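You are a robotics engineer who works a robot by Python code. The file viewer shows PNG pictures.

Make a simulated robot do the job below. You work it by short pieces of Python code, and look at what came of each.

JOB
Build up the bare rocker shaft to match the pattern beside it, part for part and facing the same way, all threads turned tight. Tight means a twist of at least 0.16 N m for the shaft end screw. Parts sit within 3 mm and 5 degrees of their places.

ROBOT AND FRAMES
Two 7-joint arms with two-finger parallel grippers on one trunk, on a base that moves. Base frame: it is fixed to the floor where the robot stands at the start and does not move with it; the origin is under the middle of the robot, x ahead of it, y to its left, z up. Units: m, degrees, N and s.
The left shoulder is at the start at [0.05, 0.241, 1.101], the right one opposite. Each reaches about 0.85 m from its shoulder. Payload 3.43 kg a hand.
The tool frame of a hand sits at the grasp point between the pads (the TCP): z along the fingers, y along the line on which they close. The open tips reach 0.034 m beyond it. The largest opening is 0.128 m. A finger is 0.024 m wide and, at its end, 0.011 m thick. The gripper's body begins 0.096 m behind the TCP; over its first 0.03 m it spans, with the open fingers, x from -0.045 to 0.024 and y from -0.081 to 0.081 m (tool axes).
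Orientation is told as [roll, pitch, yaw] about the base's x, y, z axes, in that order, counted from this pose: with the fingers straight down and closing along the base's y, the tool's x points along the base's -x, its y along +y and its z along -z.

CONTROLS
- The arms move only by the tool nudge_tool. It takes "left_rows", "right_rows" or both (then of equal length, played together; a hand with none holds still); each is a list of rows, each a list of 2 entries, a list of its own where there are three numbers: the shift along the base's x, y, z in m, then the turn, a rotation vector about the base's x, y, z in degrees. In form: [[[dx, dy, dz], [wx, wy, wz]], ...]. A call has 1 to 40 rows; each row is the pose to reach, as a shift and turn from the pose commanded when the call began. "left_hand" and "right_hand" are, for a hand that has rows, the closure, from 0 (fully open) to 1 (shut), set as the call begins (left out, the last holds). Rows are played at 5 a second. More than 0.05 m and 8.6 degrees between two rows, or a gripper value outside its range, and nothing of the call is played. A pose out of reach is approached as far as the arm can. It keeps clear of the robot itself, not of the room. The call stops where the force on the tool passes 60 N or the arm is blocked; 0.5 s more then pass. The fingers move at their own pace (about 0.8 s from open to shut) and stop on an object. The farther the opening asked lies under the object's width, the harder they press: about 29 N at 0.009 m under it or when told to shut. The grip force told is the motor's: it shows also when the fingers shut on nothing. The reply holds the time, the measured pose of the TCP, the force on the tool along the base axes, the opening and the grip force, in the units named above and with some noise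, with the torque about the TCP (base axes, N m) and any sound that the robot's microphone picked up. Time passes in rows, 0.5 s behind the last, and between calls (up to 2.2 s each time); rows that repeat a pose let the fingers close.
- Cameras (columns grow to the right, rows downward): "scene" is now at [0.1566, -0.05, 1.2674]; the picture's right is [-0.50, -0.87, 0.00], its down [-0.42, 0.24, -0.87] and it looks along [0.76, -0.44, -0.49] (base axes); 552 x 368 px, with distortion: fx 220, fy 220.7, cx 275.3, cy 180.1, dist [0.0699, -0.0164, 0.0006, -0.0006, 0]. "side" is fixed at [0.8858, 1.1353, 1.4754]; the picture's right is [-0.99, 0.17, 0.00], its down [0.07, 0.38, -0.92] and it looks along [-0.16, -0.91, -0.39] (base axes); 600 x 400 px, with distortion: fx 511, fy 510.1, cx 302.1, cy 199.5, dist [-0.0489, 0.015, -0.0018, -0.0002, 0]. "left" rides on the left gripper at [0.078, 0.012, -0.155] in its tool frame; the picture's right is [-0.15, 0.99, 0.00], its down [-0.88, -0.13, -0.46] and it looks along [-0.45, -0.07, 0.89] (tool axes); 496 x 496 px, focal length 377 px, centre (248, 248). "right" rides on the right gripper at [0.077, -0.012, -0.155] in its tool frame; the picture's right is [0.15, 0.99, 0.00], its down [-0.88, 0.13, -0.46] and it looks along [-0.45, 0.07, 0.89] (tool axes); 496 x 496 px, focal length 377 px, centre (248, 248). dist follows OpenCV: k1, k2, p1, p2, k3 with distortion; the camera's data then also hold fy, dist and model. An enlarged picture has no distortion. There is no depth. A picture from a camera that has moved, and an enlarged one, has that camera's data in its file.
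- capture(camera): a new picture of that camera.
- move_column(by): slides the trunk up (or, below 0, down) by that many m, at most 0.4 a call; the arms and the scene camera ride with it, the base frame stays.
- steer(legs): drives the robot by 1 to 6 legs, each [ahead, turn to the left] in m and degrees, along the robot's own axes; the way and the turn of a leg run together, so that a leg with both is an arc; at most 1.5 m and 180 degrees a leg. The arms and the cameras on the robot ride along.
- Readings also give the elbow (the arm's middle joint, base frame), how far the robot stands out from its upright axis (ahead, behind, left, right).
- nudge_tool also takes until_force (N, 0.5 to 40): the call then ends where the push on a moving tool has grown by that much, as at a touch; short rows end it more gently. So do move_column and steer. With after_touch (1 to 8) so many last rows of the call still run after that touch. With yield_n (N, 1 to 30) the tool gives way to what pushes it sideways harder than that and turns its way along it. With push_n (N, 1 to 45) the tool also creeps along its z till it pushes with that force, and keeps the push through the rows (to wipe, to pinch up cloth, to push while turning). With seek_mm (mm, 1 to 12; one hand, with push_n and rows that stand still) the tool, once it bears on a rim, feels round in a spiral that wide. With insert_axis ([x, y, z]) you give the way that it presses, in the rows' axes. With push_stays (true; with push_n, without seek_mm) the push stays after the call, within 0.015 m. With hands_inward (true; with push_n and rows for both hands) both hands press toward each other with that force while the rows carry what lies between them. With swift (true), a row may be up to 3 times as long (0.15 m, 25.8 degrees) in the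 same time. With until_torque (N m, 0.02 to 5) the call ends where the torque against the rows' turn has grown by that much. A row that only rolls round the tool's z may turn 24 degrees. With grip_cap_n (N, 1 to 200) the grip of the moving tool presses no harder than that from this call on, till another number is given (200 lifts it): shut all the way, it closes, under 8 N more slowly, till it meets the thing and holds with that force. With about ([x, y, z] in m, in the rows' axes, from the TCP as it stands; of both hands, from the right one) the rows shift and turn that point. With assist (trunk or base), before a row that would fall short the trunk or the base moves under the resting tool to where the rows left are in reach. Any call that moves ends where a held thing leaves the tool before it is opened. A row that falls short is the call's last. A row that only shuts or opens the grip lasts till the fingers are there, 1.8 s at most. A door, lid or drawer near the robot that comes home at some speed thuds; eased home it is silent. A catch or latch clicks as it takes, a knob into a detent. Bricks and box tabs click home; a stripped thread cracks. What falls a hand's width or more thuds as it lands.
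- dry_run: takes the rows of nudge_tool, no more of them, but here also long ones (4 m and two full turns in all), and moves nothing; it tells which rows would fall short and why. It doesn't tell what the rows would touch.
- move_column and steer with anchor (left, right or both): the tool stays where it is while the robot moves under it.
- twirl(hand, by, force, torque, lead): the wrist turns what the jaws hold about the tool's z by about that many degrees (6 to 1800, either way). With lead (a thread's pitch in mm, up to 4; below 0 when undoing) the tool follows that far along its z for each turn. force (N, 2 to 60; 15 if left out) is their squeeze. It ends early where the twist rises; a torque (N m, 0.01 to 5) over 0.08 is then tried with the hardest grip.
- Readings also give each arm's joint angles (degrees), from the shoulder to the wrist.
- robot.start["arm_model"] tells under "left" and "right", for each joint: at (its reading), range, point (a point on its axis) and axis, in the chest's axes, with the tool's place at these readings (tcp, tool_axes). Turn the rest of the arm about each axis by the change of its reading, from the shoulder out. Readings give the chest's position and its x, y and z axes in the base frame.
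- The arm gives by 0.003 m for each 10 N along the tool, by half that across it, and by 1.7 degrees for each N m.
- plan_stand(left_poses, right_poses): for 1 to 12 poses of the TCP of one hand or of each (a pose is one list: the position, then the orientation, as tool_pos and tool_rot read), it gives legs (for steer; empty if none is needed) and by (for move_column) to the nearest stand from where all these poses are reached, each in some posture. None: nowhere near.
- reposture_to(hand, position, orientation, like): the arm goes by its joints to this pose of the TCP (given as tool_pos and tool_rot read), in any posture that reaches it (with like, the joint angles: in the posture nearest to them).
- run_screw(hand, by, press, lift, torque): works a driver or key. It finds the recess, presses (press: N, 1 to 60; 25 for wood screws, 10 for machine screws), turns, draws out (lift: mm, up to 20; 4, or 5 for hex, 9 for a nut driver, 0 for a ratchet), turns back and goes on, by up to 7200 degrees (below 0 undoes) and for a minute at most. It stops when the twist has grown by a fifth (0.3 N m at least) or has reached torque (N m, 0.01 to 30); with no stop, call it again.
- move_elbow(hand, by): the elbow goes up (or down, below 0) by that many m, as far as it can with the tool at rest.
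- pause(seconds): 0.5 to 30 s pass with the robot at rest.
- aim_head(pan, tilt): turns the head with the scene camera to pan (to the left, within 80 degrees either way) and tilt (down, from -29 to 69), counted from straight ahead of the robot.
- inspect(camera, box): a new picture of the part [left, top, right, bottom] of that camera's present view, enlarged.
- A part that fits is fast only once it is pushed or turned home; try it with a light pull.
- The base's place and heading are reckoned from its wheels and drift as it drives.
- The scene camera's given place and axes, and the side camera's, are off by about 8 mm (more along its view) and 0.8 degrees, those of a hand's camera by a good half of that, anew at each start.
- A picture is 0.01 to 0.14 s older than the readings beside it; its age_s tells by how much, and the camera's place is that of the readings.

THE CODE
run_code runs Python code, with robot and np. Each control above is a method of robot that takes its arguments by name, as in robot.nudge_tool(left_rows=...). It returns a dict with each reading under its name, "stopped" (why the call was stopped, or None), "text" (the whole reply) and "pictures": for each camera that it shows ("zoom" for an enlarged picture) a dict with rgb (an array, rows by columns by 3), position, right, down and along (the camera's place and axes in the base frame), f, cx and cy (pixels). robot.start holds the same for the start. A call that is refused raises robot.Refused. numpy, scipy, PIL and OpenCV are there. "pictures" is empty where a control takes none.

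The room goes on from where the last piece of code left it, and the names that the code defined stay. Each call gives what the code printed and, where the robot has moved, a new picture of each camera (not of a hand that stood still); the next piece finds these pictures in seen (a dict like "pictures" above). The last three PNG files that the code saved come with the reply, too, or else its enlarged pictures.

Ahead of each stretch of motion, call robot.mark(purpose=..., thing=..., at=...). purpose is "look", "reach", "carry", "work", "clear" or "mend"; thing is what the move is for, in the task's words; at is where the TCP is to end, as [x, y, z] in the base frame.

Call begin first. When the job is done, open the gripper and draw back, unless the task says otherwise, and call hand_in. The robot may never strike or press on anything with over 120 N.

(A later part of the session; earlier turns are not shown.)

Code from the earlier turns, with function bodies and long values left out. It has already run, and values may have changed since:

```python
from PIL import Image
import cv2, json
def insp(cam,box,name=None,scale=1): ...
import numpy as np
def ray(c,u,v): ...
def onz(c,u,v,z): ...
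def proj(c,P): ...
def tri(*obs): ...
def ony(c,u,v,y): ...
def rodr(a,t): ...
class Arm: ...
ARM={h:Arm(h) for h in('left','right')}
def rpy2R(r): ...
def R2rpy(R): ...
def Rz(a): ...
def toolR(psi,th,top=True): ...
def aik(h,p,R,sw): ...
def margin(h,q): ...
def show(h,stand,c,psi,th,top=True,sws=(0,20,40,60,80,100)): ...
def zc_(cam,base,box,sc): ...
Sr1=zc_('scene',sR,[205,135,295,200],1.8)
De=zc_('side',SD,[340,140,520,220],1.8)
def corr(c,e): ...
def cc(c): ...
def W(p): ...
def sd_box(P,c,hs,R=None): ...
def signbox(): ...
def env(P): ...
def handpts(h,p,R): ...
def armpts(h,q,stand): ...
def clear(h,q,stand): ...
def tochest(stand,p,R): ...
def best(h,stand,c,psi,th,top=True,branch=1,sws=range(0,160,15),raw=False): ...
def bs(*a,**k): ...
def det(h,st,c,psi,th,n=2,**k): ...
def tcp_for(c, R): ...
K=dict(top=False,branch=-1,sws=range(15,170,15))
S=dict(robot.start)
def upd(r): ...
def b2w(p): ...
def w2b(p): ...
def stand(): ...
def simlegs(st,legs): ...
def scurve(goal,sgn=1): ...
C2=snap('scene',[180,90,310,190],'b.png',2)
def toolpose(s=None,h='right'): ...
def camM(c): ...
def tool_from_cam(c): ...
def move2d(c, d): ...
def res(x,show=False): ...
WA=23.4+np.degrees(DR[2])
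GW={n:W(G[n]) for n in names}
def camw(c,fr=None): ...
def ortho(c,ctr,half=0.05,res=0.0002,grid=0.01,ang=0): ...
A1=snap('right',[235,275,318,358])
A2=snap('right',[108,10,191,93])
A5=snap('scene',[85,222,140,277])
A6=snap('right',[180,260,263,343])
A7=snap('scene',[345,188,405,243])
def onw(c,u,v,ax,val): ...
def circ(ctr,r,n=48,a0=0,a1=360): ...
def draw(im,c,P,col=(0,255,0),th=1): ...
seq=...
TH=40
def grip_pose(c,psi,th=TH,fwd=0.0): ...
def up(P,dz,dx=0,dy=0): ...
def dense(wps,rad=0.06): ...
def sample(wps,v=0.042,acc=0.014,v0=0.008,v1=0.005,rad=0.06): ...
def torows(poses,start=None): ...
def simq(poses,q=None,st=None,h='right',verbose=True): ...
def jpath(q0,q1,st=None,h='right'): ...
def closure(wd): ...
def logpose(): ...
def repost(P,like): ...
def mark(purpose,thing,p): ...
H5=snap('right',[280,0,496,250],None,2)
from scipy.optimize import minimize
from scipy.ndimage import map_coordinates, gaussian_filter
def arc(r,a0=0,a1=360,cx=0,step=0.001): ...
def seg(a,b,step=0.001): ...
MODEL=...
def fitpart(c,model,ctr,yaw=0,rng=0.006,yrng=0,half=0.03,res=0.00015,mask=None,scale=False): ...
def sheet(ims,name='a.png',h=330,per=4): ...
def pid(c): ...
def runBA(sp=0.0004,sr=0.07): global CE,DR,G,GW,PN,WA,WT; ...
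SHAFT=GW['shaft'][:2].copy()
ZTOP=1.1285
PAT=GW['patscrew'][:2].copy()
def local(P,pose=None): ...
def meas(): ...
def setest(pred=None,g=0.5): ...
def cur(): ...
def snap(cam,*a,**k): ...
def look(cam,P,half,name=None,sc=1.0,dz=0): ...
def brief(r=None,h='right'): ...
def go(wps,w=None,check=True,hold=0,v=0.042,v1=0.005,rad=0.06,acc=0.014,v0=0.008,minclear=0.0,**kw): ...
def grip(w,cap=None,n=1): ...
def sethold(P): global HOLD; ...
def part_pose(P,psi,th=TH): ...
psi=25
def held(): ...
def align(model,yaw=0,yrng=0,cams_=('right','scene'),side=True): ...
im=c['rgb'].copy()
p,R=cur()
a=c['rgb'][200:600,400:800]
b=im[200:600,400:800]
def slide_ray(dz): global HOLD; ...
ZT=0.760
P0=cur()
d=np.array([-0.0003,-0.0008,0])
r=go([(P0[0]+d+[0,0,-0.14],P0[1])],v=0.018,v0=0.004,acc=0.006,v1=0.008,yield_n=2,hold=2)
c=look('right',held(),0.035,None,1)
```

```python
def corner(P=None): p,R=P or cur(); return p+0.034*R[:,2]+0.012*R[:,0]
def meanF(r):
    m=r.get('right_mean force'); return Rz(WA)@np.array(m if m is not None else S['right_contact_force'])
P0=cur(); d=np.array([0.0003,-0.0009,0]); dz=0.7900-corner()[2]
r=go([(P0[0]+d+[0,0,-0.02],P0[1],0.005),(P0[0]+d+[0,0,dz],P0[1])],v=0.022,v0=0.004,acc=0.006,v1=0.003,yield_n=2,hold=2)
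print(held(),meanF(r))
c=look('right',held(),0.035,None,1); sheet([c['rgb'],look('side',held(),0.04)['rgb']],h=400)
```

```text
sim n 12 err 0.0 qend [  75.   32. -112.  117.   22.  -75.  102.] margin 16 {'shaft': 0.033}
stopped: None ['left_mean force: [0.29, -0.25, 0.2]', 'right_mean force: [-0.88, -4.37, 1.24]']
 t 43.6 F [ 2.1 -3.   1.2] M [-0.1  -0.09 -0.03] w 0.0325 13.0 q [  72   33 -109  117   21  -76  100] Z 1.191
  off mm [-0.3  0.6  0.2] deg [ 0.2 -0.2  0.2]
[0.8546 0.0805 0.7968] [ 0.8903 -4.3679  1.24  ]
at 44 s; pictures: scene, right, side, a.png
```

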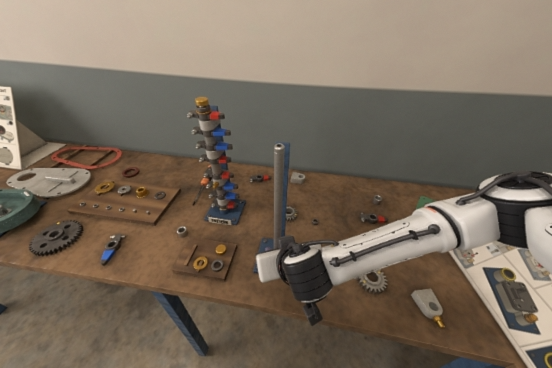

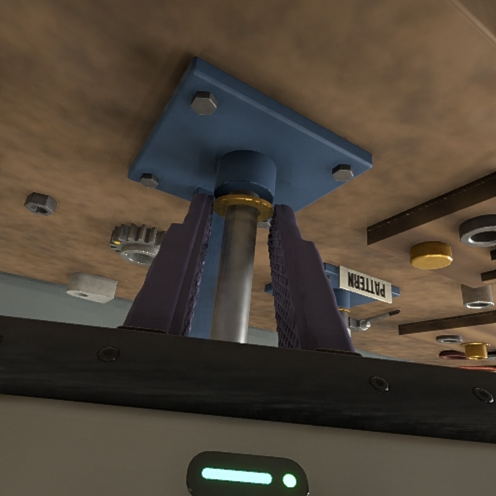

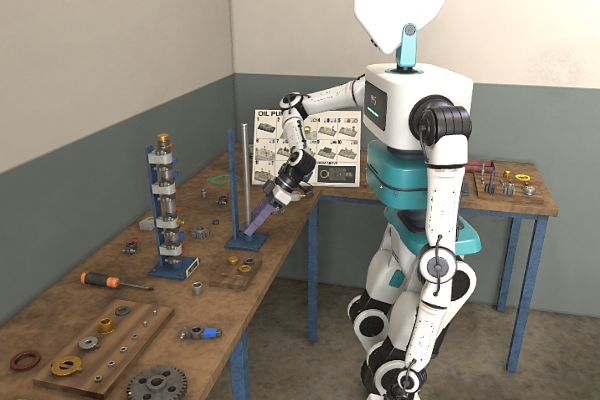

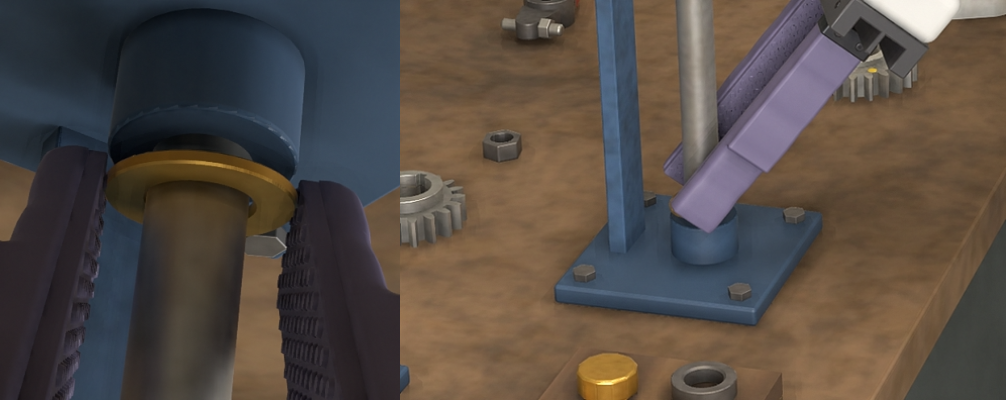

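```python
def lift(M,dz=0): return np.hstack([M,np.full((len(M),1),dz)]) if M.shape[1]==4 else M
def rocker(L,p0,p1):
    hw=lambda x: 0.006+(x+L-0.006)*(0.0125-0.006)/(L-0.006-0.012)
    a=[seg((-p0,s*hw(-p0)),(-p1,s*hw(-p1)),.0007) for s in(1,-1)]+[seg((-p,-hw(-p)),(-p,hw(-p)),.0007) for p in(p0,p1)]
    a+=[seg((-p1,s*hw(-p1)),(-L+.006,s*.006)) for s in(1,-1)]+[arc(.0058,90,270,-L+.006)]
    a+=[seg((.012,s*.0105),(.029,s*.0075)) for s in(1,-1)]+[arc(.0072,-90,90,.029)]
    return np.vstack([lift(MODEL['hub'][:,:4]),lift(np.vstack(a),-0.003)])
MODEL['red']=rocker(.048,.018,.036); MODEL['blue']=rocker(.058,.018,.046)
def fitpart(c,model,ctr,yaw=0,rng=0.006,yrng=0,half=0.03,res=0.00015,scale=False):
    M=lift(MODEL[model] if isinstance(model,str) else model); ctr=np.array(ctr,float)
    half=max(half,np.abs(M[:,:2]).max()*1.1+rng+.004)
    if half>0.04: res=0.0002
    im=ortho(c,ctr,half,res,0); n=im.shape[0]; L=np.log(im.astype(float)+20); co=camw(c)['position']-ctr
    gy=np.stack([gaussian_filter(L[...,k],1.6,order=(1,0)) for k in range(3)],-1); gx=np.stack([gaussian_filter(L[...,k],1.6,order=(0,1)) for k in range(3)],-1)
    def pts(v):
        t=np.radians(v[2]); R2=np.array([[np.cos(t),-np.sin(t)],[np.sin(t),np.cos(t)]]); s=v[3] if len(v)>3 else 1; P=s*M[:,:2]@R2.T+v[:2]/1000; N=M[:,2:4]@R2.T
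        P=co[:2]+(P-co[:2])*(co[2]/(co[2]-M[:,4]))[:,None]
        return (n-1)/2-P[:,0]/res,(n-1)/2-P[:,1]/res,N
    def score(v):
        rr,cc_,N=pts(v); g=0
        for k in range(3): g=g+(map_coordinates(gy[...,k],[rr,cc_],order=1)*N[:,0]+map_coordinates(gx[...,k],[rr,cc_],order=1)*N[:,1])**2
        return -np.mean(np.tanh(np.sqrt(g)/0.06))
    g=np.arange(-rng,rng+1e-6,0.0006)*1000; ys=[yaw] if not yrng else np.arange(yaw-yrng,yaw+yrng+.1,1.5)
    v=min((np.array([a,b,y]) for a in g for b in g for y in ys),key=score)
    free=[0,1]+([2] if yrng else [])+([3] if scale else []); v=np.r_[v,1.]; stp=np.array([.3,.3,.7,.02])[free]
    def full(u): w=v.copy(); w[free]=u; return w
    v=full(minimize(lambda u:score(full(u)),v[free],method='Nelder-Mead',options=dict(initial_simplex=v[free]+np.vstack([np.zeros(len(free)),np.diag(stp)]),xatol=.003,fatol=1e-5)).x)
    rr,cc_,N=pts(v); im=im.copy()
    for a,b in zip(rr,cc_): cv2.circle(im,(int(b*16),int(a*16)),14,(0,255,0),-1,cv2.LINE_AA,4)
    P=ctr+np.r_[v[:2]/1000,0]
    return dict(p=P,yaw=v[2],score=-score(v),im=im,d=v[:2],s=v[3],uv=proj(camw(c),P))
ims=[];YAW={}
for n,c,m,y in[('redA',A1,'red',103),('redB',A7,'red',88),('blue1',A5,'blue',14),('pedoil',A2,'ped',17),('pedA',A6,'ped',85)]:
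    f=fitpart(c,m,GW[n],y,0.003,9); print(n,f['p'],round(f['yaw'],1),round(f['score'],2)); ims.append(f['im']); YAW[n]=f['yaw']
sheet(ims,h=380,per=3)
for Z in(1.19,1.16,1.13): det('right',stand()[:3]+(Z,),(*GW['redB'][:2],0.768),YAW['redB'],40,**K)
```

```text
redA [1.1809 0.2054 0.7768] 103.6 0.76
redB [ 1.0504 -0.2     0.7768] 91.7 0.63
blue1 [0.8184 0.5401 0.7768] 15.3 0.74
pedoil [ 0.8004 -0.2853  0.7836] 17.0 0.88
pedA [1.2038 0.0445 0.7836] 84.9 0.88
    right [ 1.05 -0.2   0.77] 91.6855548375903 40 {'top': False, 'branch': -1, 'sws': range(15, 170, 15)} sc 5 sw 15 [  59   35    3   10   53  -88 -112] sign 0.048
    right [ 1.05 -0.2   0.77] 91.6855548375903 40 {'top': False, 'branch': -1, 'sws': range(15, 170, 15)} sc 5 sw 30 [  59   36  -12   10   68  -87 -111] sign 0.048
    right [ 1.05 -0.2   0.77] 91.6855548375903 40 {'top': False, 'branch': -1, 'sws': range(15, 170, 15)} sc 23 sw 45 [  52   42  -22   28   82  -89 -100] sign 0.048
    right [ 1.05 -0.2   0.77] 91.6855548375903 40 {'top': False, 'branch': -1, 'sws': range(15, 170, 15)} sc 23 sw 60 [  55   45  -38   28   97  -85 -100] sign 0.048
    right [ 1.05 -0.2   0.77] 91.6855548375903 40 {'top': False, 'branch': -1, 'sws': range(15, 170, 15)} sc 31 sw 75 [ 59  51 -55  36 112 -82 -96] sign 0.048
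    right [ 1.05 -0.2   0.77] 91.6855548375903 40 {'top': False, 'branch': -1, 'sws': range(15, 170, 15)} sc 31 sw 90 [ 66  53 -75  36 126 -78 -98] sign 0.048
at 44 s; pictures: a.png
```

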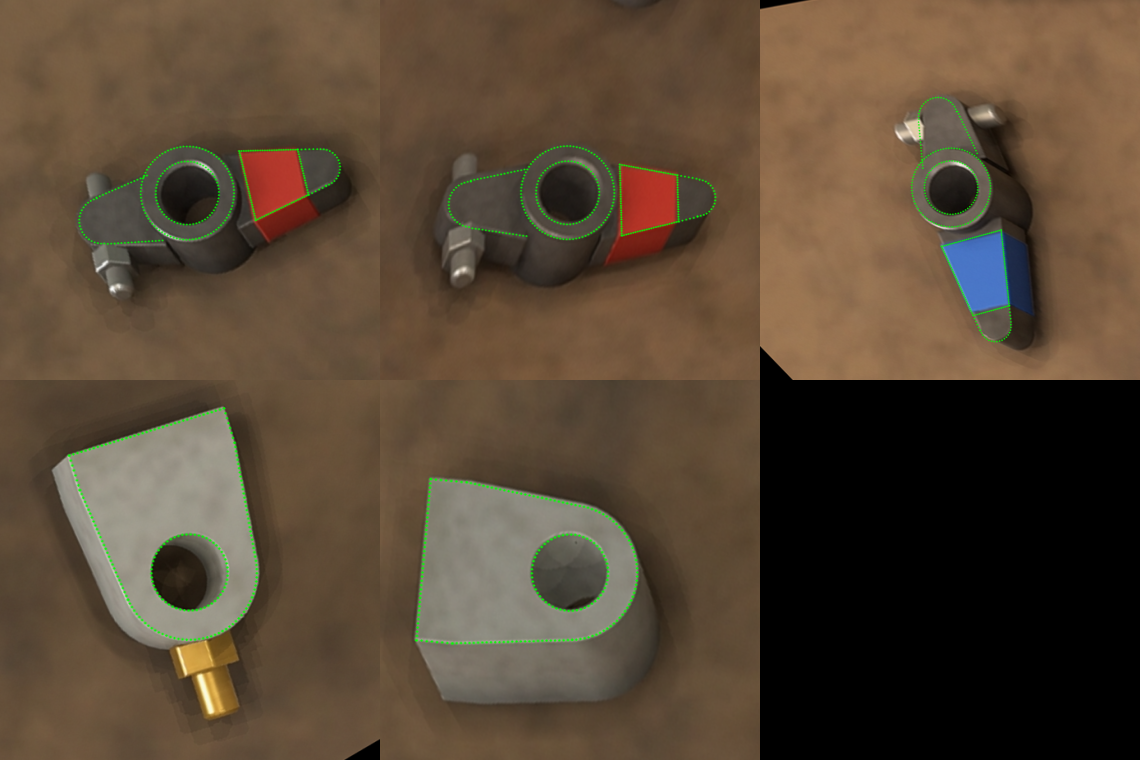

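```python
ZS=0.7878; HT={'washer':0.003,'red':0.018,'blue':0.018,'ped':0.024,'oil':0.024,'ss':0.022,'ls':0.036,'collar':0.010}
zz=ZS; ims=[]
for n,h,r_ in seq:
    zz+=HT[n]
    if n in('red','blue'):
        f=fitpart(H5,MODEL[n][(MODEL[n][:,4]<0)&(MODEL[n][:,0]<0)],(*PAT,zz),90,0.002,6); print(n,round(zz,3),f['d'].round(1),round(f['yaw'],1),round(f['score'],2))
Sr1['name']='scene'; 
def onw0(c,u,v,z): return W(onz(cc(c),u,v,z))
GW['redC']=onw0(Sr1,563,384,.778); t=onw0(Sr1,600,432,.775); YAW['redC']=np.degrees(np.arctan2(*(GW['redC']-t)[1::-1])); print(GW['redC'],YAW['redC'])
GW['redD']=onw0(De,587,241,.778); t=onw0(De,629,262,.775); YAW['redD']=np.degrees(np.arctan2(*(GW['redD']-t)[1::-1])); print(GW['redD'],YAW['redD'])
def back(P,d,dz=0): 
    f=np.r_[P[1][:2,2],0]; return P[0]-d*f/np.linalg.norm(f)+[0,0,dz],P[1]
GC=grip_pose((*GW['redC'][:2],ZT+0.003),YAW['redC']); P0=cur()
w=[back(P0,0.05,0.02)+(0.02,),grip_pose((0.88,-0.10,0.93),15)+(0.08,),grip_pose((0.90,-0.42,1.10),-10)+(0.1,),grip_pose((0.72,-0.81,1.10),YAW['redC'])+(0.12,),up(GC,0.06)]
Qs=simq(sample([P0]+w)); print(np.round(Qs[::3]))
```

```text
red 0.809 [-0.1  1.7] 93.7 0.74
blue 0.851 [-0.   2.5] 93.0 0.76
blue 0.891 [2.1 2.6] 90.6 0.74
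red 0.933 [1.5 1.7] 91.3 0.78
red 0.987 [0.4 2.1] 93.6 0.8
blue 1.029 [0.9 2.6] 92.5 0.73
blue 1.069 [1.5 2.4] 91.9 0.68
red 1.111 [1.1 3. ] 94.1 0.76
[ 0.6998 -0.798   0.778 ] -31.27817567834688
[ 0.2954 -0.8123  0.778 ] -48.0372434133067
sim n 34 err 0.0053 qend [131. 146. -95.  69.  70. -58. -29.] margin 0 {'wall': 0.092, 'sign': 0.054, 'shaft': 0.047, 'self': 0.077}
[[  72.   34. -109.  120.   20.  -78.  101.]
 [  78.   47. -108.  136.   24.  -83.  100.]
 [  89.   71. -104.  143.   37.  -77.   88.]
 [  95.   94.  -92.  144.   56.  -76.   69.]
 [ 103.  110.  -84.  139.   69.  -80.   52.]
 [ 106.  118.  -75.  127.   76.  -86.   37.]
 [ 108.  128.  -71.  116.   78.  -88.   21.]
 [ 108.  134.  -68.  101.   78.  -87.    6.]
 [ 107.  133.  -65.   81.   76.  -84.   -9.]
 [ 116.  138.  -78.   74.   74.  -73.  -18.]
 [ 126.  145.  -91.   72.   71.  -63.  -24.]
 [ 131.  146.  -95.   69.   70.  -58.  -29.]]
at 44 s; pictures: none, as the robot has not moved
```

```python
def swivel(q,h='right'):
    p,R,pts,ax=ARM[h].fk(np.array(q,float),True); sg=1 if h=='left' else -1
    u=pts[5]-pts[1]; u/=np.linalg.norm(u); dn=np.array([0,0,-1.]); dn-=u*(dn@u); dn/=np.linalg.norm(dn); out=np.cross(u,dn)*sg; e=pts[3]-pts[1]
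    return np.degrees(np.arctan2(e@out,e@dn))
def q_at(P,sw,st=None,near=None):
    qs=[q for q in aik('right',*tochest(st or stand(),*P),sw) if q[5]<0]
    near=np.array(S['right_joint angles'] if near is None else near)
    return min(qs,key=lambda q:np.abs(q-near).sum()) if qs else None
def tryswivels(P0,w,sws=(20,35,50,65,80),st=None):
    ps=sample([P0]+w)
    for sw in sws:
        q=q_at(P0,sw,st)
        if q is None: print(sw,None); continue
        print(sw,q.round(0),end=' '); Qs=simq(ps,q,st)
print(swivel(S['right_joint angles']))
w=[back(P0,0.04,0.015)+(0.02,),grip_pose((0.92,-0.10,0.88),15)+(0.08,),grip_pose((0.97,-0.42,1.09),-10)+(0.1,),grip_pose((0.73,-0.81,1.08),YAW['redC'])+(0.12,),up(GC,0.06)]
tryswivels(P0,w)
GB=grip_pose((*GW['redB'][:2],ZT+0.003),YAW['redB'])
w=[back(P0,0.05,0.02)+(0.02,),grip_pose((0.86,-0.06,0.88),45)+(0.06,),up(GB,0.06)]
st=stand()[:3]+(1.14,)
tryswivels(P0,w+[GB],(50,65,80),st); simq(sample([P0]+w+[GB]))
for n,zz in(('red',1.111),('blue',1.069),('blue',1.029),('red',0.987)):
    f=fitpart(C2,n,(*PAT,zz),90,0.003,6); print(n,f['d'].round(1),round(f['yaw'],1),round(f['score'],2))
H7=f
```

```text
92.37630459108827
20 [ 10.  14. -38. 117.  -7. -84.  38.] sim n 34 err 0.0 qend [-14.  37. 109.  69.  32. -82. -49.] margin 0 {'wall': 0.092, 'sign': 0.018, 'shaft': 0.047, 'self': 0.048}
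35 [ 19.  23. -49. 117.  -1. -85.  51.] sim n 34 err 0.0 qend [-17.  36. 107.  69.  36. -80. -46.] margin 3 {'wall': 0.092, 'sign': 0.024, 'shaft': 0.047, 'self': 0.074}
50 [ 31.  30. -62. 117.   6. -84.  64.] sim n 34 err 0.0 qend [ 100.  140. -116.   69.  108.  -32.  -28.] margin 5 {'wall': 0.092, 'sign': 0.061, 'shaft': 0.047, 'self': 0.081}
65 [ 45.  34. -78. 117.  12. -82.  77.] sim n 34 err 0.0 qend [ 108.  142. -111.   69.   97.  -39.  -26.] margin 5 {'wall': 0.092, 'sign': 0.061, 'shaft': 0.047, 'self': 0.089}
80 [ 60.  35. -95. 117.  17. -79.  89.] sim n 34 err 0.0 qend [ 119.  145. -103.   69.   83.  -49.  -26.] margin 2 {'wall': 0.092, 'sign': 0.058, 'shaft': 0.047, 'self': 0.094}
50 [ 35.  30. -60. 122.  11. -92.  62.] sim n 15 err 0.0 qend [ 55.  48. -40.  34.  99. -86. -96.] margin 3 {'bench': 0.086, 'sign': 0.049, 'shaft': 0.047, 'self': 0.072}
65 [ 49.  35. -75. 122.  18. -89.  75.] sim n 15 err 0.0 qend [ 61.  51. -61.  34. 116. -81. -98.] margin 3 {'bench': 0.086, 'sign': 0.049, 'shaft': 0.047, 'self': 0.077}
80 [ 65.  36. -91. 122.  24. -84.  87.] sim n 15 err 0.0 qend [  68.   52.  -85.   34.  134.  -76. -101.] margin 3 {'bench': 0.086, 'sign': 0.049, 'shaft': 0.047, 'self': 0.077}
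sim n 15 err 0.0 qend [  66.   39. -106.    8.  158.  -81. -114.] margin 6 {'bench': 0.086, 'sign': 0.049, 'shaft': 0.047, 'self': 0.079}
red [1.4 1.8] 91.8 0.57
blue [0.4 2.3] 92.3 0.47
blue [0.9 1.4] 91.3 0.55
red [-0.5  1. ] 93.4 0.49
at 44 s; pictures: none, as the robot has not moved
```

```python
w=[back(P0,0.045,0.015)+(0.02,),grip_pose((0.865,-0.02,0.85),35)+(0.04,),grip_pose((0.98,-0.10,0.86),55)+(0.06,),up(GB,0.05)]
ps=sample([P0]+w+[GB]); Qs=simq(ps); print(np.round(Qs[::2])); print(robot.dry_run(right_rows=torows(ps))['text'])
def drawmodel(im,c,m,P,yaw,col=(0,255,0)):
    M=lift(MODEL[m]); X=np.c_[M[:,:2],M[:,4]]@Rz(yaw).T+P
    for uv in proj(camw(c),X): cv2.circle(im,(int(uv[0]*16),int(uv[1]*16)),12,col,-1,cv2.LINE_AA,4)
Pz=look('side',(*PAT,1.075),0.07,None,2); im=Pz['rgb'].copy()
for n,zz in(('red',1.111),('blue',1.069),('blue',1.029)): drawmodel(im,Pz,n,np.r_[PAT,zz],90)
im2=C2['rgb'].copy()
for n,zz in(('red',1.111),('blue',1.069),('blue',1.029)): drawmodel(im2,C2,n,np.r_[PAT,zz],90)
sheet([im[100:800,350:850],im2[100:480,100:480]],h=700)
```

```text
sim n 16 err 0.0 qend [  66.   39. -103.    8.  155.  -81. -114.] margin 6 {'bench': 0.086, 'sign': 0.049, 'shaft': 0.047, 'self': 0.09}
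[[  72.   34. -109.  120.   20.  -78.  101.]
 [  76.   45. -111.  131.   20.  -75.   97.]
 [  86.   64. -114.  131.   27.  -54.   76.]
 [  97.   73. -122.  118.   54.  -31.   37.]
 [  98.   73. -123.   96.  114.  -28.  -36.]
 [  85.   68. -111.   73.  140.  -46.  -77.]
 [  76.   55. -106.   40.  150.  -69. -102.]
 [  68.   44. -104.   19.  154.  -77. -111.]]
every row is in reach
at 44 s; pictures: scene, side, a.png
```

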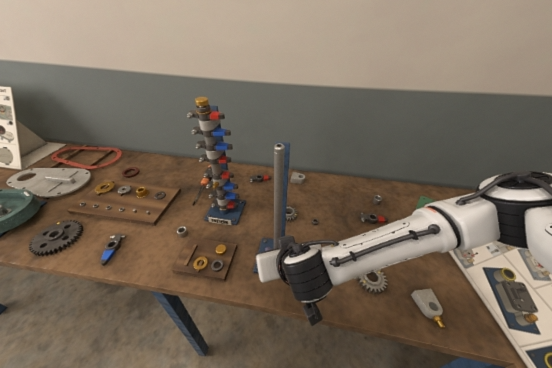

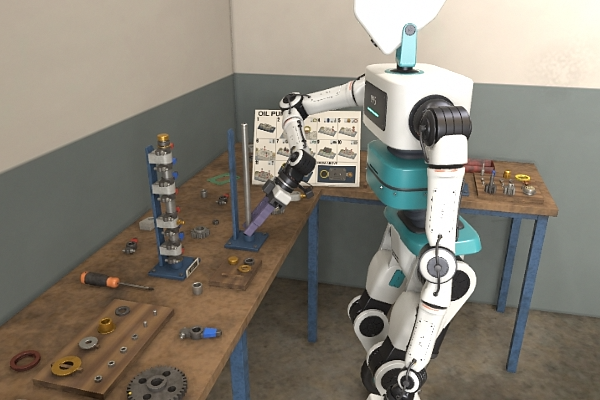

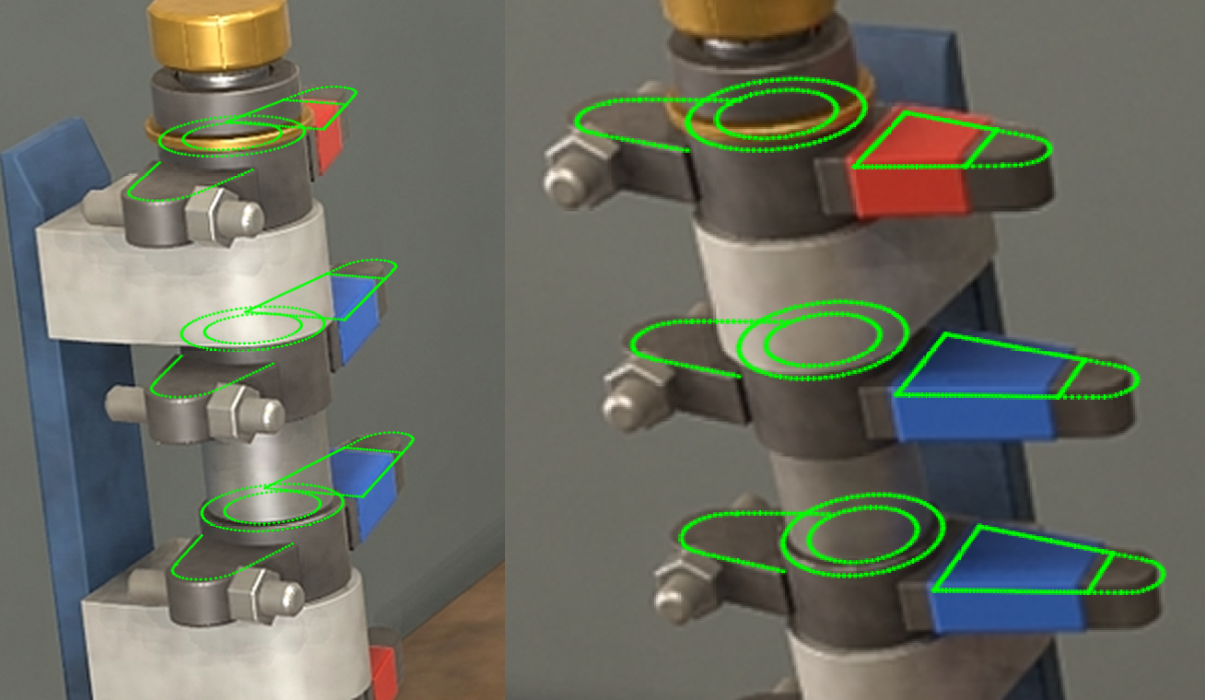

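```python
mark('clear','brass washer',back(P0,0.045,0.015)[0])
grip(0.044,cap=200)
mark('reach','red rocker',GB[0])
P0=cur()
r=go([back(P0,0.045,0.015)+(0.02,),grip_pose((0.865,-0.02,0.85),35)+(0.04,),grip_pose((0.98,-0.10,0.86),55)+(0.06,),up(GB,0.05)],v=0.036)
GW['redB'][2]=ZT+0.018
c=look('right',GW['redB'],0.06,None,2); f=fitpart(c,'red',GW['redB'],YAW['redB'],0.005,6,scale=True); print(f['p'],f['d'],f['yaw'],f['s'],f['score'])
sheet([f['im'],look('side',(*SHAFT,0.79),0.04)['rgb']],h=400)
```

```text
stopped: None ['left_mean force: [0.16, -0.09, 0.09]', 'right_mean force: [-0.08, -1.49, 0.49]']
 t 44.4 F [-0. -1.  0.] M [ 0.   -0.01 -0.03] w 0.0437 0.0 q [  72   33 -108  117   22  -75   99] Z 1.191
sim n 16 err 0.0 qend [  76.   52. -106.   33.  150.  -74. -105.] margin 11 {'sign': 0.066, 'shaft': 0.047, 'self': 0.09}
 t 48.1 F [-0.  -0.4 -0.4] M [0.   0.   0.02] w 0.0437 0.1 q [  74   52 -100   34  146  -74 -103] Z 1.1911
  off mm [-0.2  0.4  1. ] deg [-0.2  0.1  0.1]
[ 1.0518 -0.1996  0.778 ] [0.5787 1.1725] 89.50959670846345 1.0084176786480932 0.8781765284792906
at 48 s; pictures: scene, right, side, a.png
```

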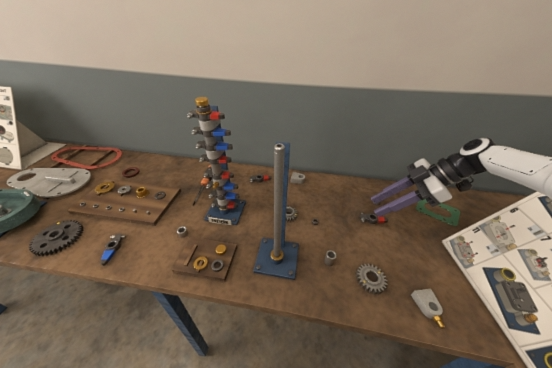

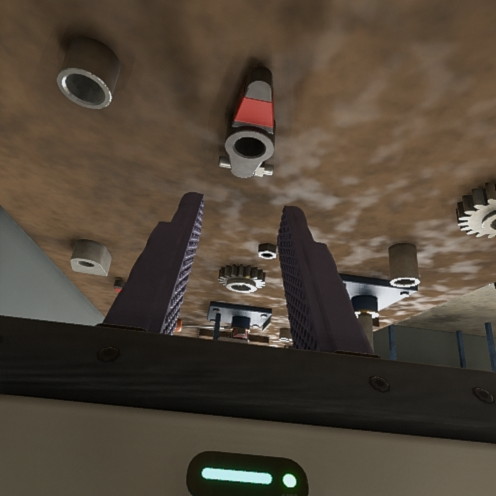

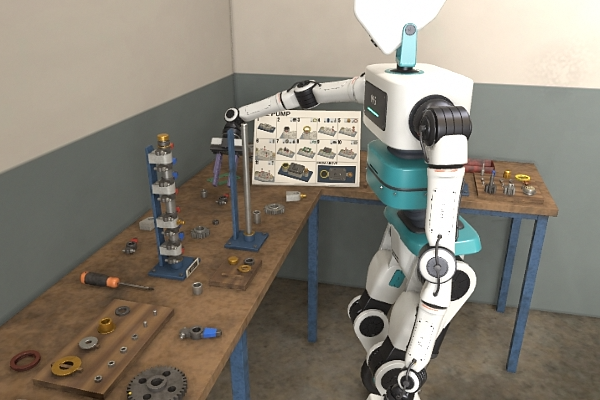

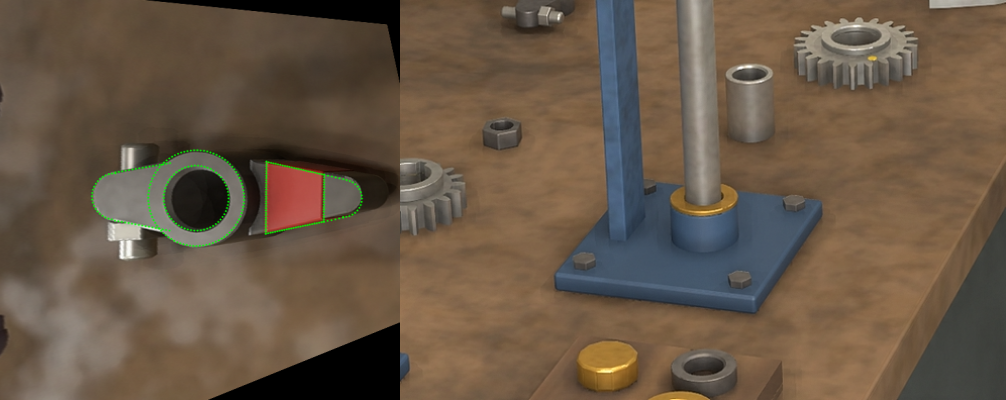

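```python
def pick(f,model,thing,cz=0.003,fwd=0.0,cap=200,psi=None,th=TH,zbase=None):
    psi=f['yaw'] if psi is None else psi
    Gp=grip_pose((*f['p'][:2],(ZT if zbase is None else zbase)+cz),psi,th,fwd); mark('reach',thing,Gp[0]); P0=cur()
    r=go([up(Gp,0.6*(P0[0][2]-Gp[0][2]))+(0.01,),Gp],v=0.018,v1=0.003,minclear=-0.01)
    if r['stopped'] or np.linalg.norm(S['right_contact_force'])>5: print('CONTACT'); return None
    grip(0,cap=cap)
    c=look('right',f['p'],0.055,None,2); g=fitpart(c,model,f['p'],f['yaw'],0.004,4 if model in('red','blue','ped') else 0)
    print('held at',local(g['p']),'yaw',round(g['yaw'],1),'psi',round(psi,1),'score',round(g['score'],2)); sethold(g['p']); sheet([cv2.flip(c['rgb'],-1),g['im']],h=360); return g
g=pick(f,'red','red rocker')
```

```text
sim n 4 err 0.0 qend [  66.   46.  -98.   22.  150.  -74. -109.] margin 14 {'bench': 0.086, 'sign': 0.045}
 t 49.3 F [ 0.3 -0.7  0. ] M [-0.   -0.02  0.  ] w 0.0437 0.0 q [  64   47  -88   25  141  -74 -107] Z 1.191
  off mm [-0.4  0.2 -0.3] deg [ 0.1 -0.   0. ]
stopped: None ['left_mean force: [0.04, 0.15, 0.23]', 'right_mean force: [-0.02, 0.38, 0.23]']
 t 50.2 F [ 0.2 -0.   0.5] M [-0.03  0.01  0.01] w 0.0296 29.1 q [  64   47  -88   24  141  -74 -107] Z 1.191
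held at [-0.8 -0.5 15.5] yaw 90.6 psi 89.5 score 0.83
at 50 s; pictures: scene, right, side, a.png
```

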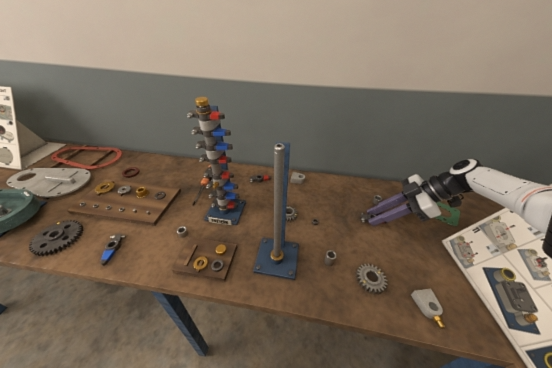

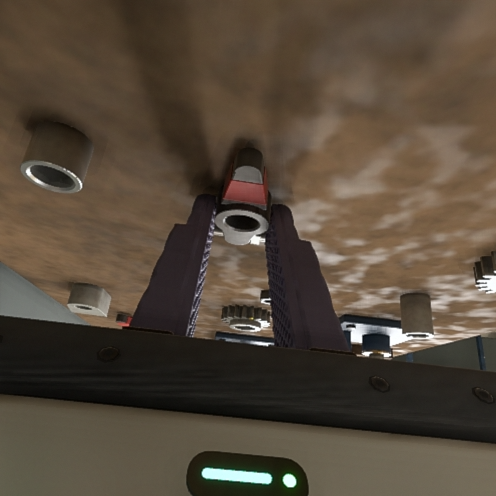

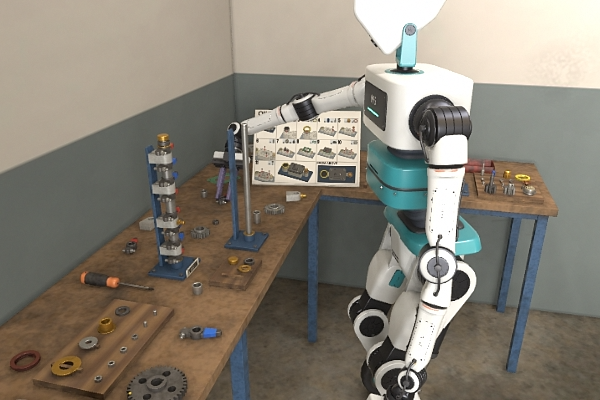

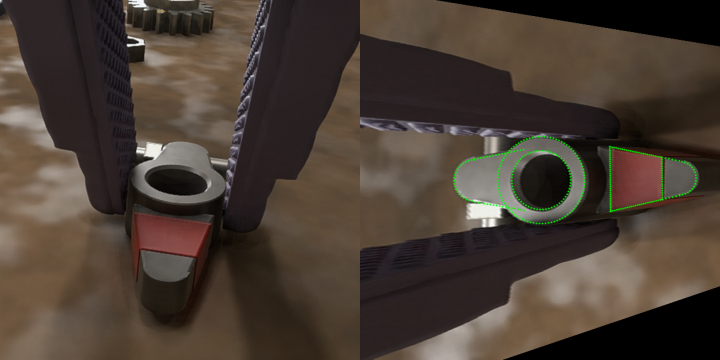

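```python
def psi_now(): R=cur()[1]; return float(np.degrees(np.arctan2(-R[0,1],R[1,1])))
DY=g['yaw']-psi_now(); psi=90-DY; HH=HT['red']; seat=ZS+0.003
A=part_pose((*SHAFT,ZTOP+HH+0.014),psi); P0=cur()
w=[up(P0,0.14)+(0.07,),up(A,0.06,0.03,-0.10)+(0.07,),up(A,0.03)+(0.02,),A]
Qs=simq(sample([P0]+w)); Qs=simq(sample([A,part_pose((*SHAFT,seat+HH),psi)]),Qs[-1]); print(np.round(Qs[::3]))
mark('carry','red rocker onto the rocker shaft',part_pose((*SHAFT,seat+HH),psi)[0])
r=go(w)
def align(model,yaw=0,yrng=0,cams_=('right','scene')):
    Pw=held(); Ps=np.r_[SHAFT,ZTOP]; ims=[]; out={}
    for cam in cams_:
        c=look(cam,(Pw+Ps)/2,0.04 if not yrng else 0.06,None,2)
        fw=fitpart(c,model,Pw,yaw,0.004,yrng); fs=fitpart(c,'shaft',Ps,rng=0.005,half=0.015); ims+=[fw['im']]; out[cam]=(c,fw,fs)
        if cam=='right': ims.append(cv2.flip(c['rgb'],-1))
        print(cam,'part-shaft mm',((fw['p']-fs['p'])[:2]*1000).round(2),'part d',fw['d'].round(2),'shaft d',fs['d'].round(2),'yaw',round(fw['yaw'],1),'sc',round(fw['score'],2),round(fs['score'],2))
    c=look('side',(Pw+Ps)/2,0.03,None,2); im=c['rgb'].copy(); drawmodel(im,c,model,Pw,yaw); drawmodel(im,c,'shaft',Ps,0,(255,0,0)); uv=proj(camw(c),(Pw+Ps)/2).astype(int)
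    ims.append(im[max(uv[1]-180,0):uv[1]+180,uv[0]-180:uv[0]+180]); out['side']=c
    sheet(ims,h=360,per=4); return out
o=align('red',90,4)
```

```text
sim n 19 err 0.0 qend [112.  52. -86. 104. 117. -68. -13.] margin 24 {'bench': 0.1, 'sign': 0.05}
sim n 12 err 0.0 qend [  76.   51. -106.  102.   89.  -27.  -21.] margin 31 {'shaft': 0.03}
[[ 110.   53.  -87.  105.  116.  -66.  -13.]
 [ 101.   56.  -93.  112.  106.  -54.  -14.]
 [  89.   56. -101.  111.   95.  -40.  -16.]
 [  79.   52. -105.  105.   90.  -30.  -20.]]
sim n 19 err 0.0 qend [112.  52. -86. 104. 117. -68. -13.] margin 24 {'bench': 0.1, 'sign': 0.05}
 t 54.5 F [ 0.3  0.  -1.9] M [-0.03  0.01 -0.02] w 0.0296 28.8 q [108  52 -82 103 116 -69 -12] Z 1.191
  off mm [ 0.6  1.  -0.3] deg [-0.   0.2  0.2]
right part-shaft mm [-3.88 -3.4 ] part d [0.4  0.17] shaft d [4.78 4.53] yaw 89.7 sc 0.83 0.56
scene part-shaft mm [-1.13  2.66] part d [-1.69  1.63] shaft d [-0.06 -0.07] yaw 89.7 sc 0.46 0.96
at 54 s; pictures: scene, right, side, a.png
```

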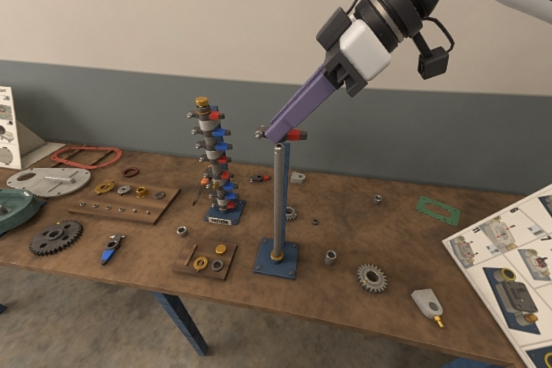

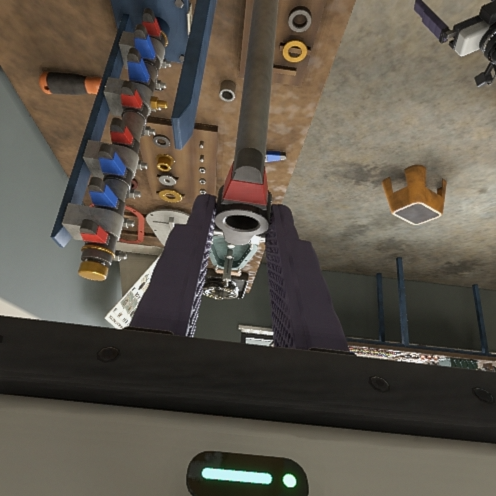

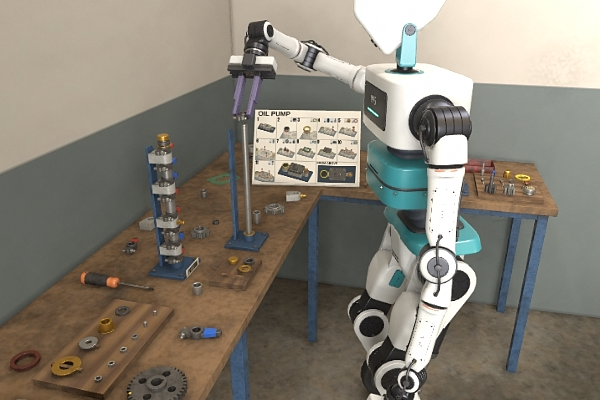

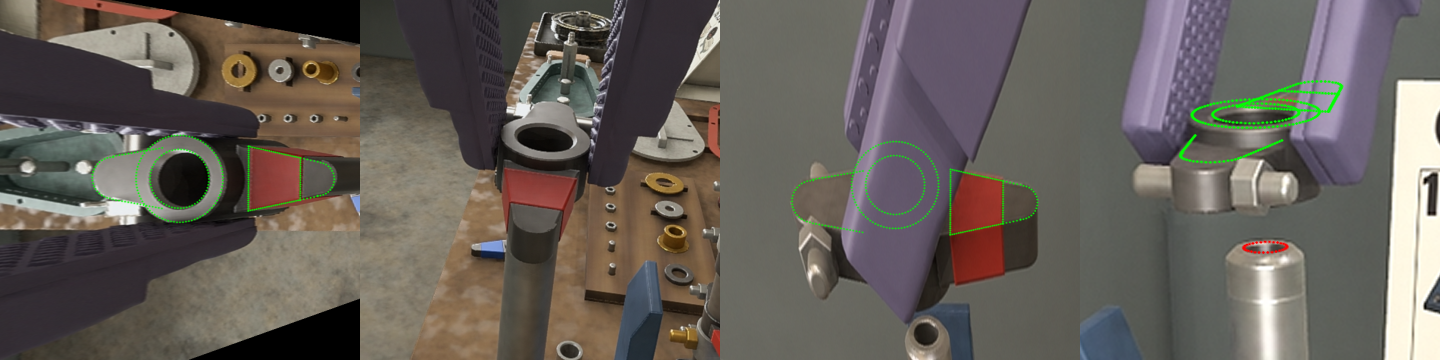

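```python
def engage(offs,depth,psi,until=7):
    """offs: measured part-minus-shaft xy; goes down till the part's top is at ZTOP+depth"""
    sethold2(np.r_[SHAFT+np.array(offs),held()[2]]); z0=held()[2]
    r=go([part_pose((*SHAFT,z0-0.006),psi)+(0.003,),part_pose((*SHAFT,ZTOP+depth),psi)],v=0.005,v0=0.005,until_force=until,hold=2); print('  meanF',meanF(r).round(1),'part z',held()[2].round(4)); return r
def sethold2(P):
    global HOLD
    p,R=cur(); HOLD=R.T@(np.array(P)-p)
slide_ray(-0.0007); print((held()[:2]-SHAFT)*1000)
_b=brief
def brief(r=None,h='right'):
    if r is not None: r=dict(r); r['text']='\n'.join(l for l in r['text'].split('\n') if 'mean force' not in l)
    _b(r,h)
r=engage((0.0005,0.0026),0.0,psi)
```

```text
[0.5177 2.3489]
sim n 7 err 0.0 qend [106.  54. -84. 107. 113. -66. -12.] margin 37 {}
 t 56.4 F [ 1.3  5.  -1.1] M [ 0.1  -0.06  0.03] w 0.0296 28.8 q [105  55 -83 108 112 -65 -12] Z 1.1909
  off mm [ 0.2  0.1 -0.1] deg [ 0.1 -0.1 -0.1]
  meanF [ 1.6  4.4 -0.8] part z 1.1284
at 56 s; pictures: scene, right, side
```

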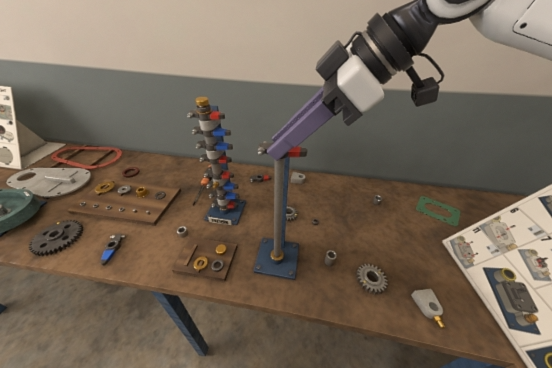

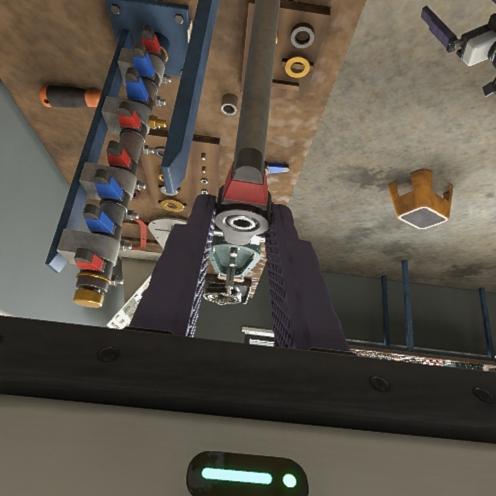

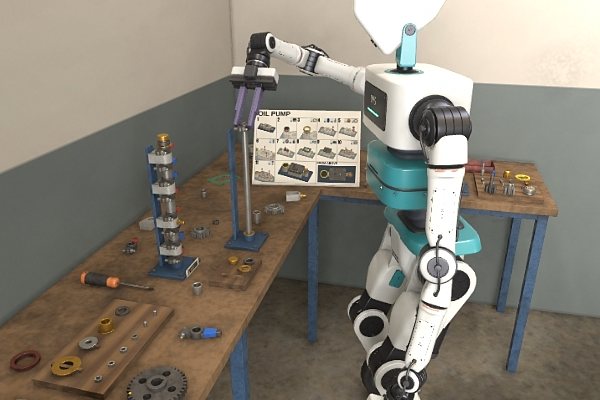

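```python
def relief(F,P=None,cl=0.0003,dead=0.9):
    R=(P or cur())[1]; F=np.r_[F[:2],0]; n=np.linalg.norm(F)
    if n<dead: return np.zeros(3)
    d=R@(np.array([.15e-3,.15e-3,.3e-3])*(R.T@F))+cl*F/n; d[2]=0; return d
def slide(F,ztop_seat,gap=0.004,v=0.026):
    P0=cur(); d=relief(F); dz=ztop_seat+gap-held()[2]; print('  relief',(d*1000).round(1))
    r=go([(P0[0]+d+[0,0,max(-0.006,dz/2)],P0[1],0.002),(P0[0]+d+[0,0,dz],P0[1])],v=v,v0=0.003,acc=0.007,v1=0.004,yield_n=3,hold=2); print('  meanF',meanF(r).round(1),'part',held().round(4)); return r
def seatit(F,over=0.003,gap=0.004,until=4):
    P0=cur(); d=relief(F)
    r=go([(P0[0]+d+[0,0,-0.001],P0[1],0.0005),(P0[0]+d+[0,0,-gap-over],P0[1])],v=0.002,v0=0.002,v1=0.002,until_force=until,check=False); print('  part',held().round(4)); return r
r=slide(meanF(r),seat+HH)
c=look('right',held(),0.06,None,2); g=fitpart(c,MODEL['red'][MODEL['red'][:,0]<0.0],held(),90,0.003,5); print(g['d'],g['yaw'],g['score'])
sheet([g['im'],look('side',held(),0.05)['rgb']],h=360)
```

```text
relief [0.4 1.2 0. ]
sim n 16 err 0.0 qend [  73.   52. -101.  103.   87.  -30.  -21.] margin 31 {'shaft': 0.03}
 t 60.2 F [ 2.   3.3 -0.9] M [ 0.06 -0.01 -0.02] w 0.0296 29.5 q [ 68  52 -96 104  84 -32 -20] Z 1.1909
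  off mm [-0.8 -0.8  0.4] deg [ 0.1 -0.2 -0.2]
  meanF [ 1.6  3.8 -1. ] part [0.8542 0.0806 0.8132]
[ 0.0702 -1.188 ] 91.13903195561392 0.878860646891221
at 60 s; pictures: scene, right, side, a.png
```

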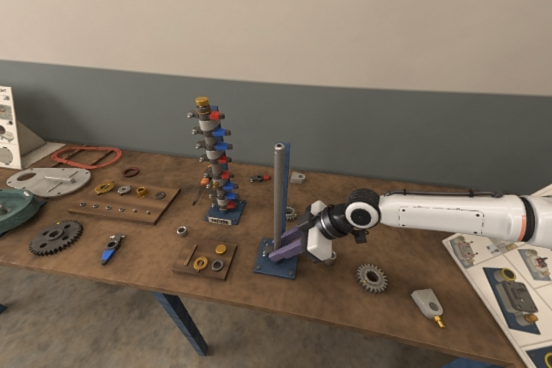

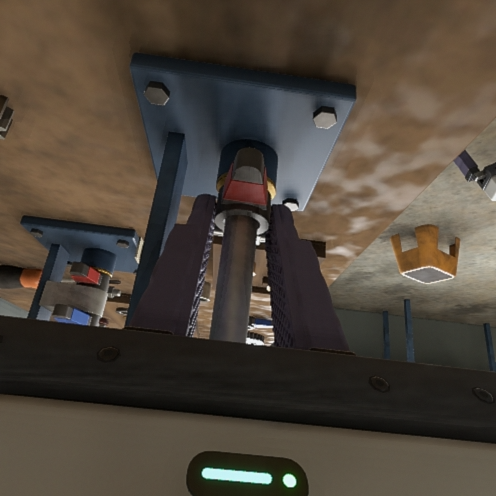

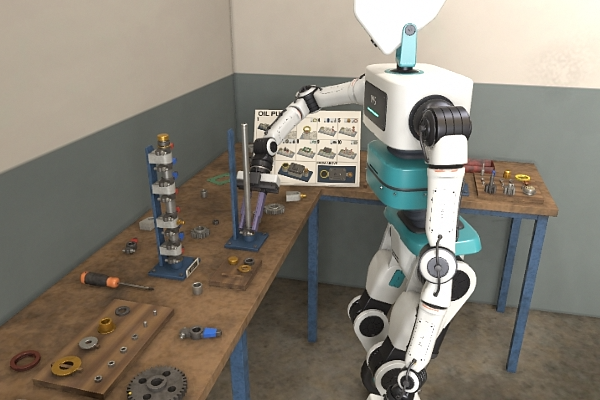

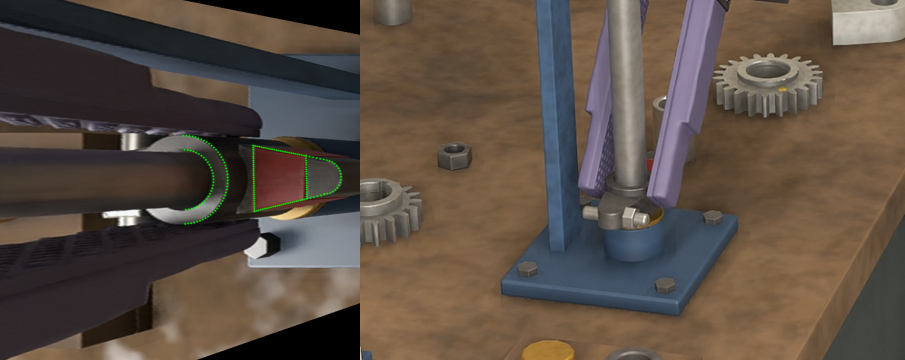

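```python
r=seatit(meanF(r))
mark('clear','red rocker',back(cur(),0.05,0.03)[0])
grip(0.0365)
c=look('side',held(),0.035,None,2); im=c['rgb'].copy(); drawmodel(im,c,'red',np.r_[SHAFT,seat+HH],90); uv=proj(camw(c),held()).astype(int)
c2=look('right',held(),0.06,None,2); g=fitpart(c2,MODEL['red'][MODEL['red'][:,0]<0.0],np.r_[SHAFT,seat+HH],90,0.003,5); print(g['d'],g['yaw'],g['score'])
sheet([g['im'],im[uv[1]-180:uv[1]+180,uv[0]-180:uv[0]+180]],h=400)
```

```text
stopped: stopped in row 4 (right hand): the force on the tool changed by as much as was asked; the commanded pose now lies on the row's line, as far along as the tool got ["stopped in row 4 (right hand): the force on the tool changed by as much as was asked; the commanded pose now lies on the row's line, as far along as the tool got"]
 t 61.6 F [-0.   1.3  0.3] M [-0.04  0.04 -0.02] w 0.0296 28.9 q [ 68  52 -96 103  85 -33 -21] Z 1.1909
  off mm [ 0.2 -0.1  3.5] deg [-0.2  0.1 -0. ]
  part [0.8548 0.0815 0.8097]
 t 62.4 F [ 0.   0.4 -0.1] M [ 0.02 -0.01 -0.01] w 0.0363 0.1 q [ 68  52 -96 103  85 -33 -21] Z 1.1909
[0.4549 2.5313] 90.67058070733745 0.9117303730078918
at 62 s; pictures: scene, right, side, a.png
```

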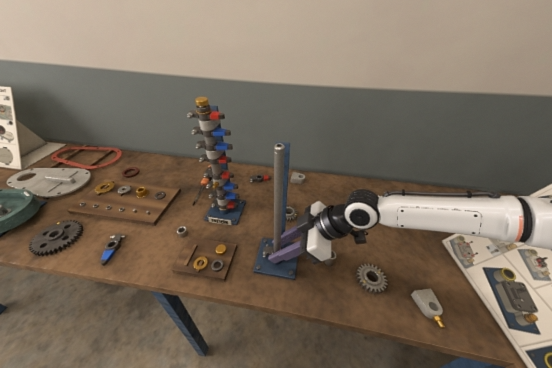

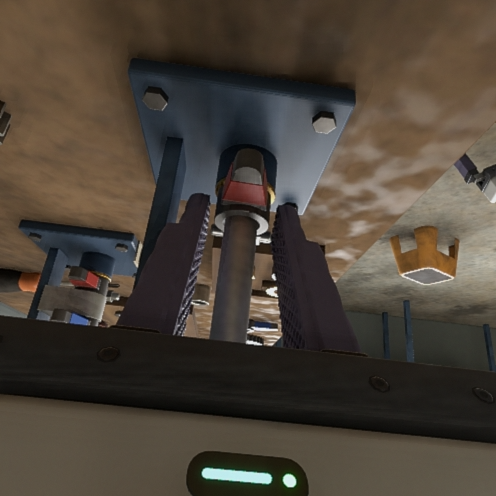

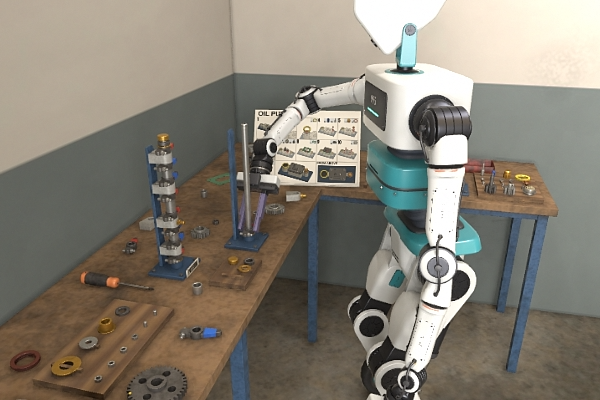

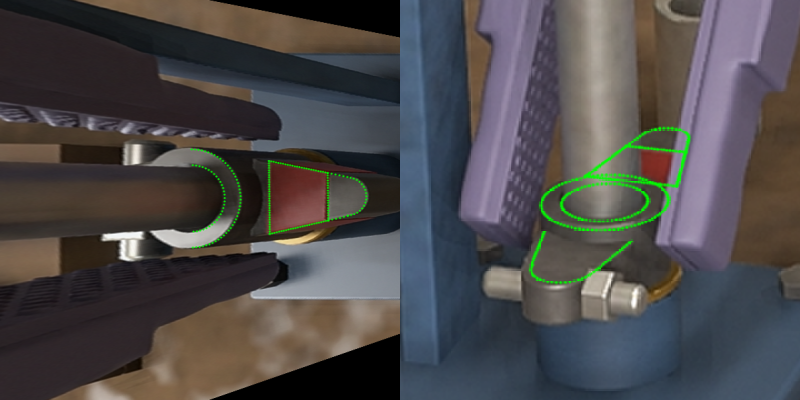

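```python
D1=snap('side',[335,170,515,400],'a.png',2)
st=stand(); im=D1['rgb'].copy()
def R2W(P,st=st): return np.atleast_2d(P)@Rz(st[2]).T+[st[0],st[1],0]
for y,col in((0.2,(255,0,0)),):
    for x in np.arange(-0.3,0.31,0.1): draw(im,D1,R2W([[x,y,0.2],[x,y,1.0]]),col)
    for z in np.arange(0.2,1.01,0.1): draw(im,D1,R2W([[-0.3,y,z],[0.3,y,z]]),col if abs(z-0.8)>0.01 else (255,255,0))
for x in np.arange(-0.3,0.31,0.1): draw(im,D1,R2W([[x,-0.2,0.76],[x,0.2,0.76]]),(0,255,0))
draw(im,D1,R2W([[-0.3,-0.2,0.76],[0.3,-0.2,0.76]]),(0,255,0))
Image.fromarray(im[:,200:1000]).save('a.png')
```

```text
at 62 s; pictures: a.png
```

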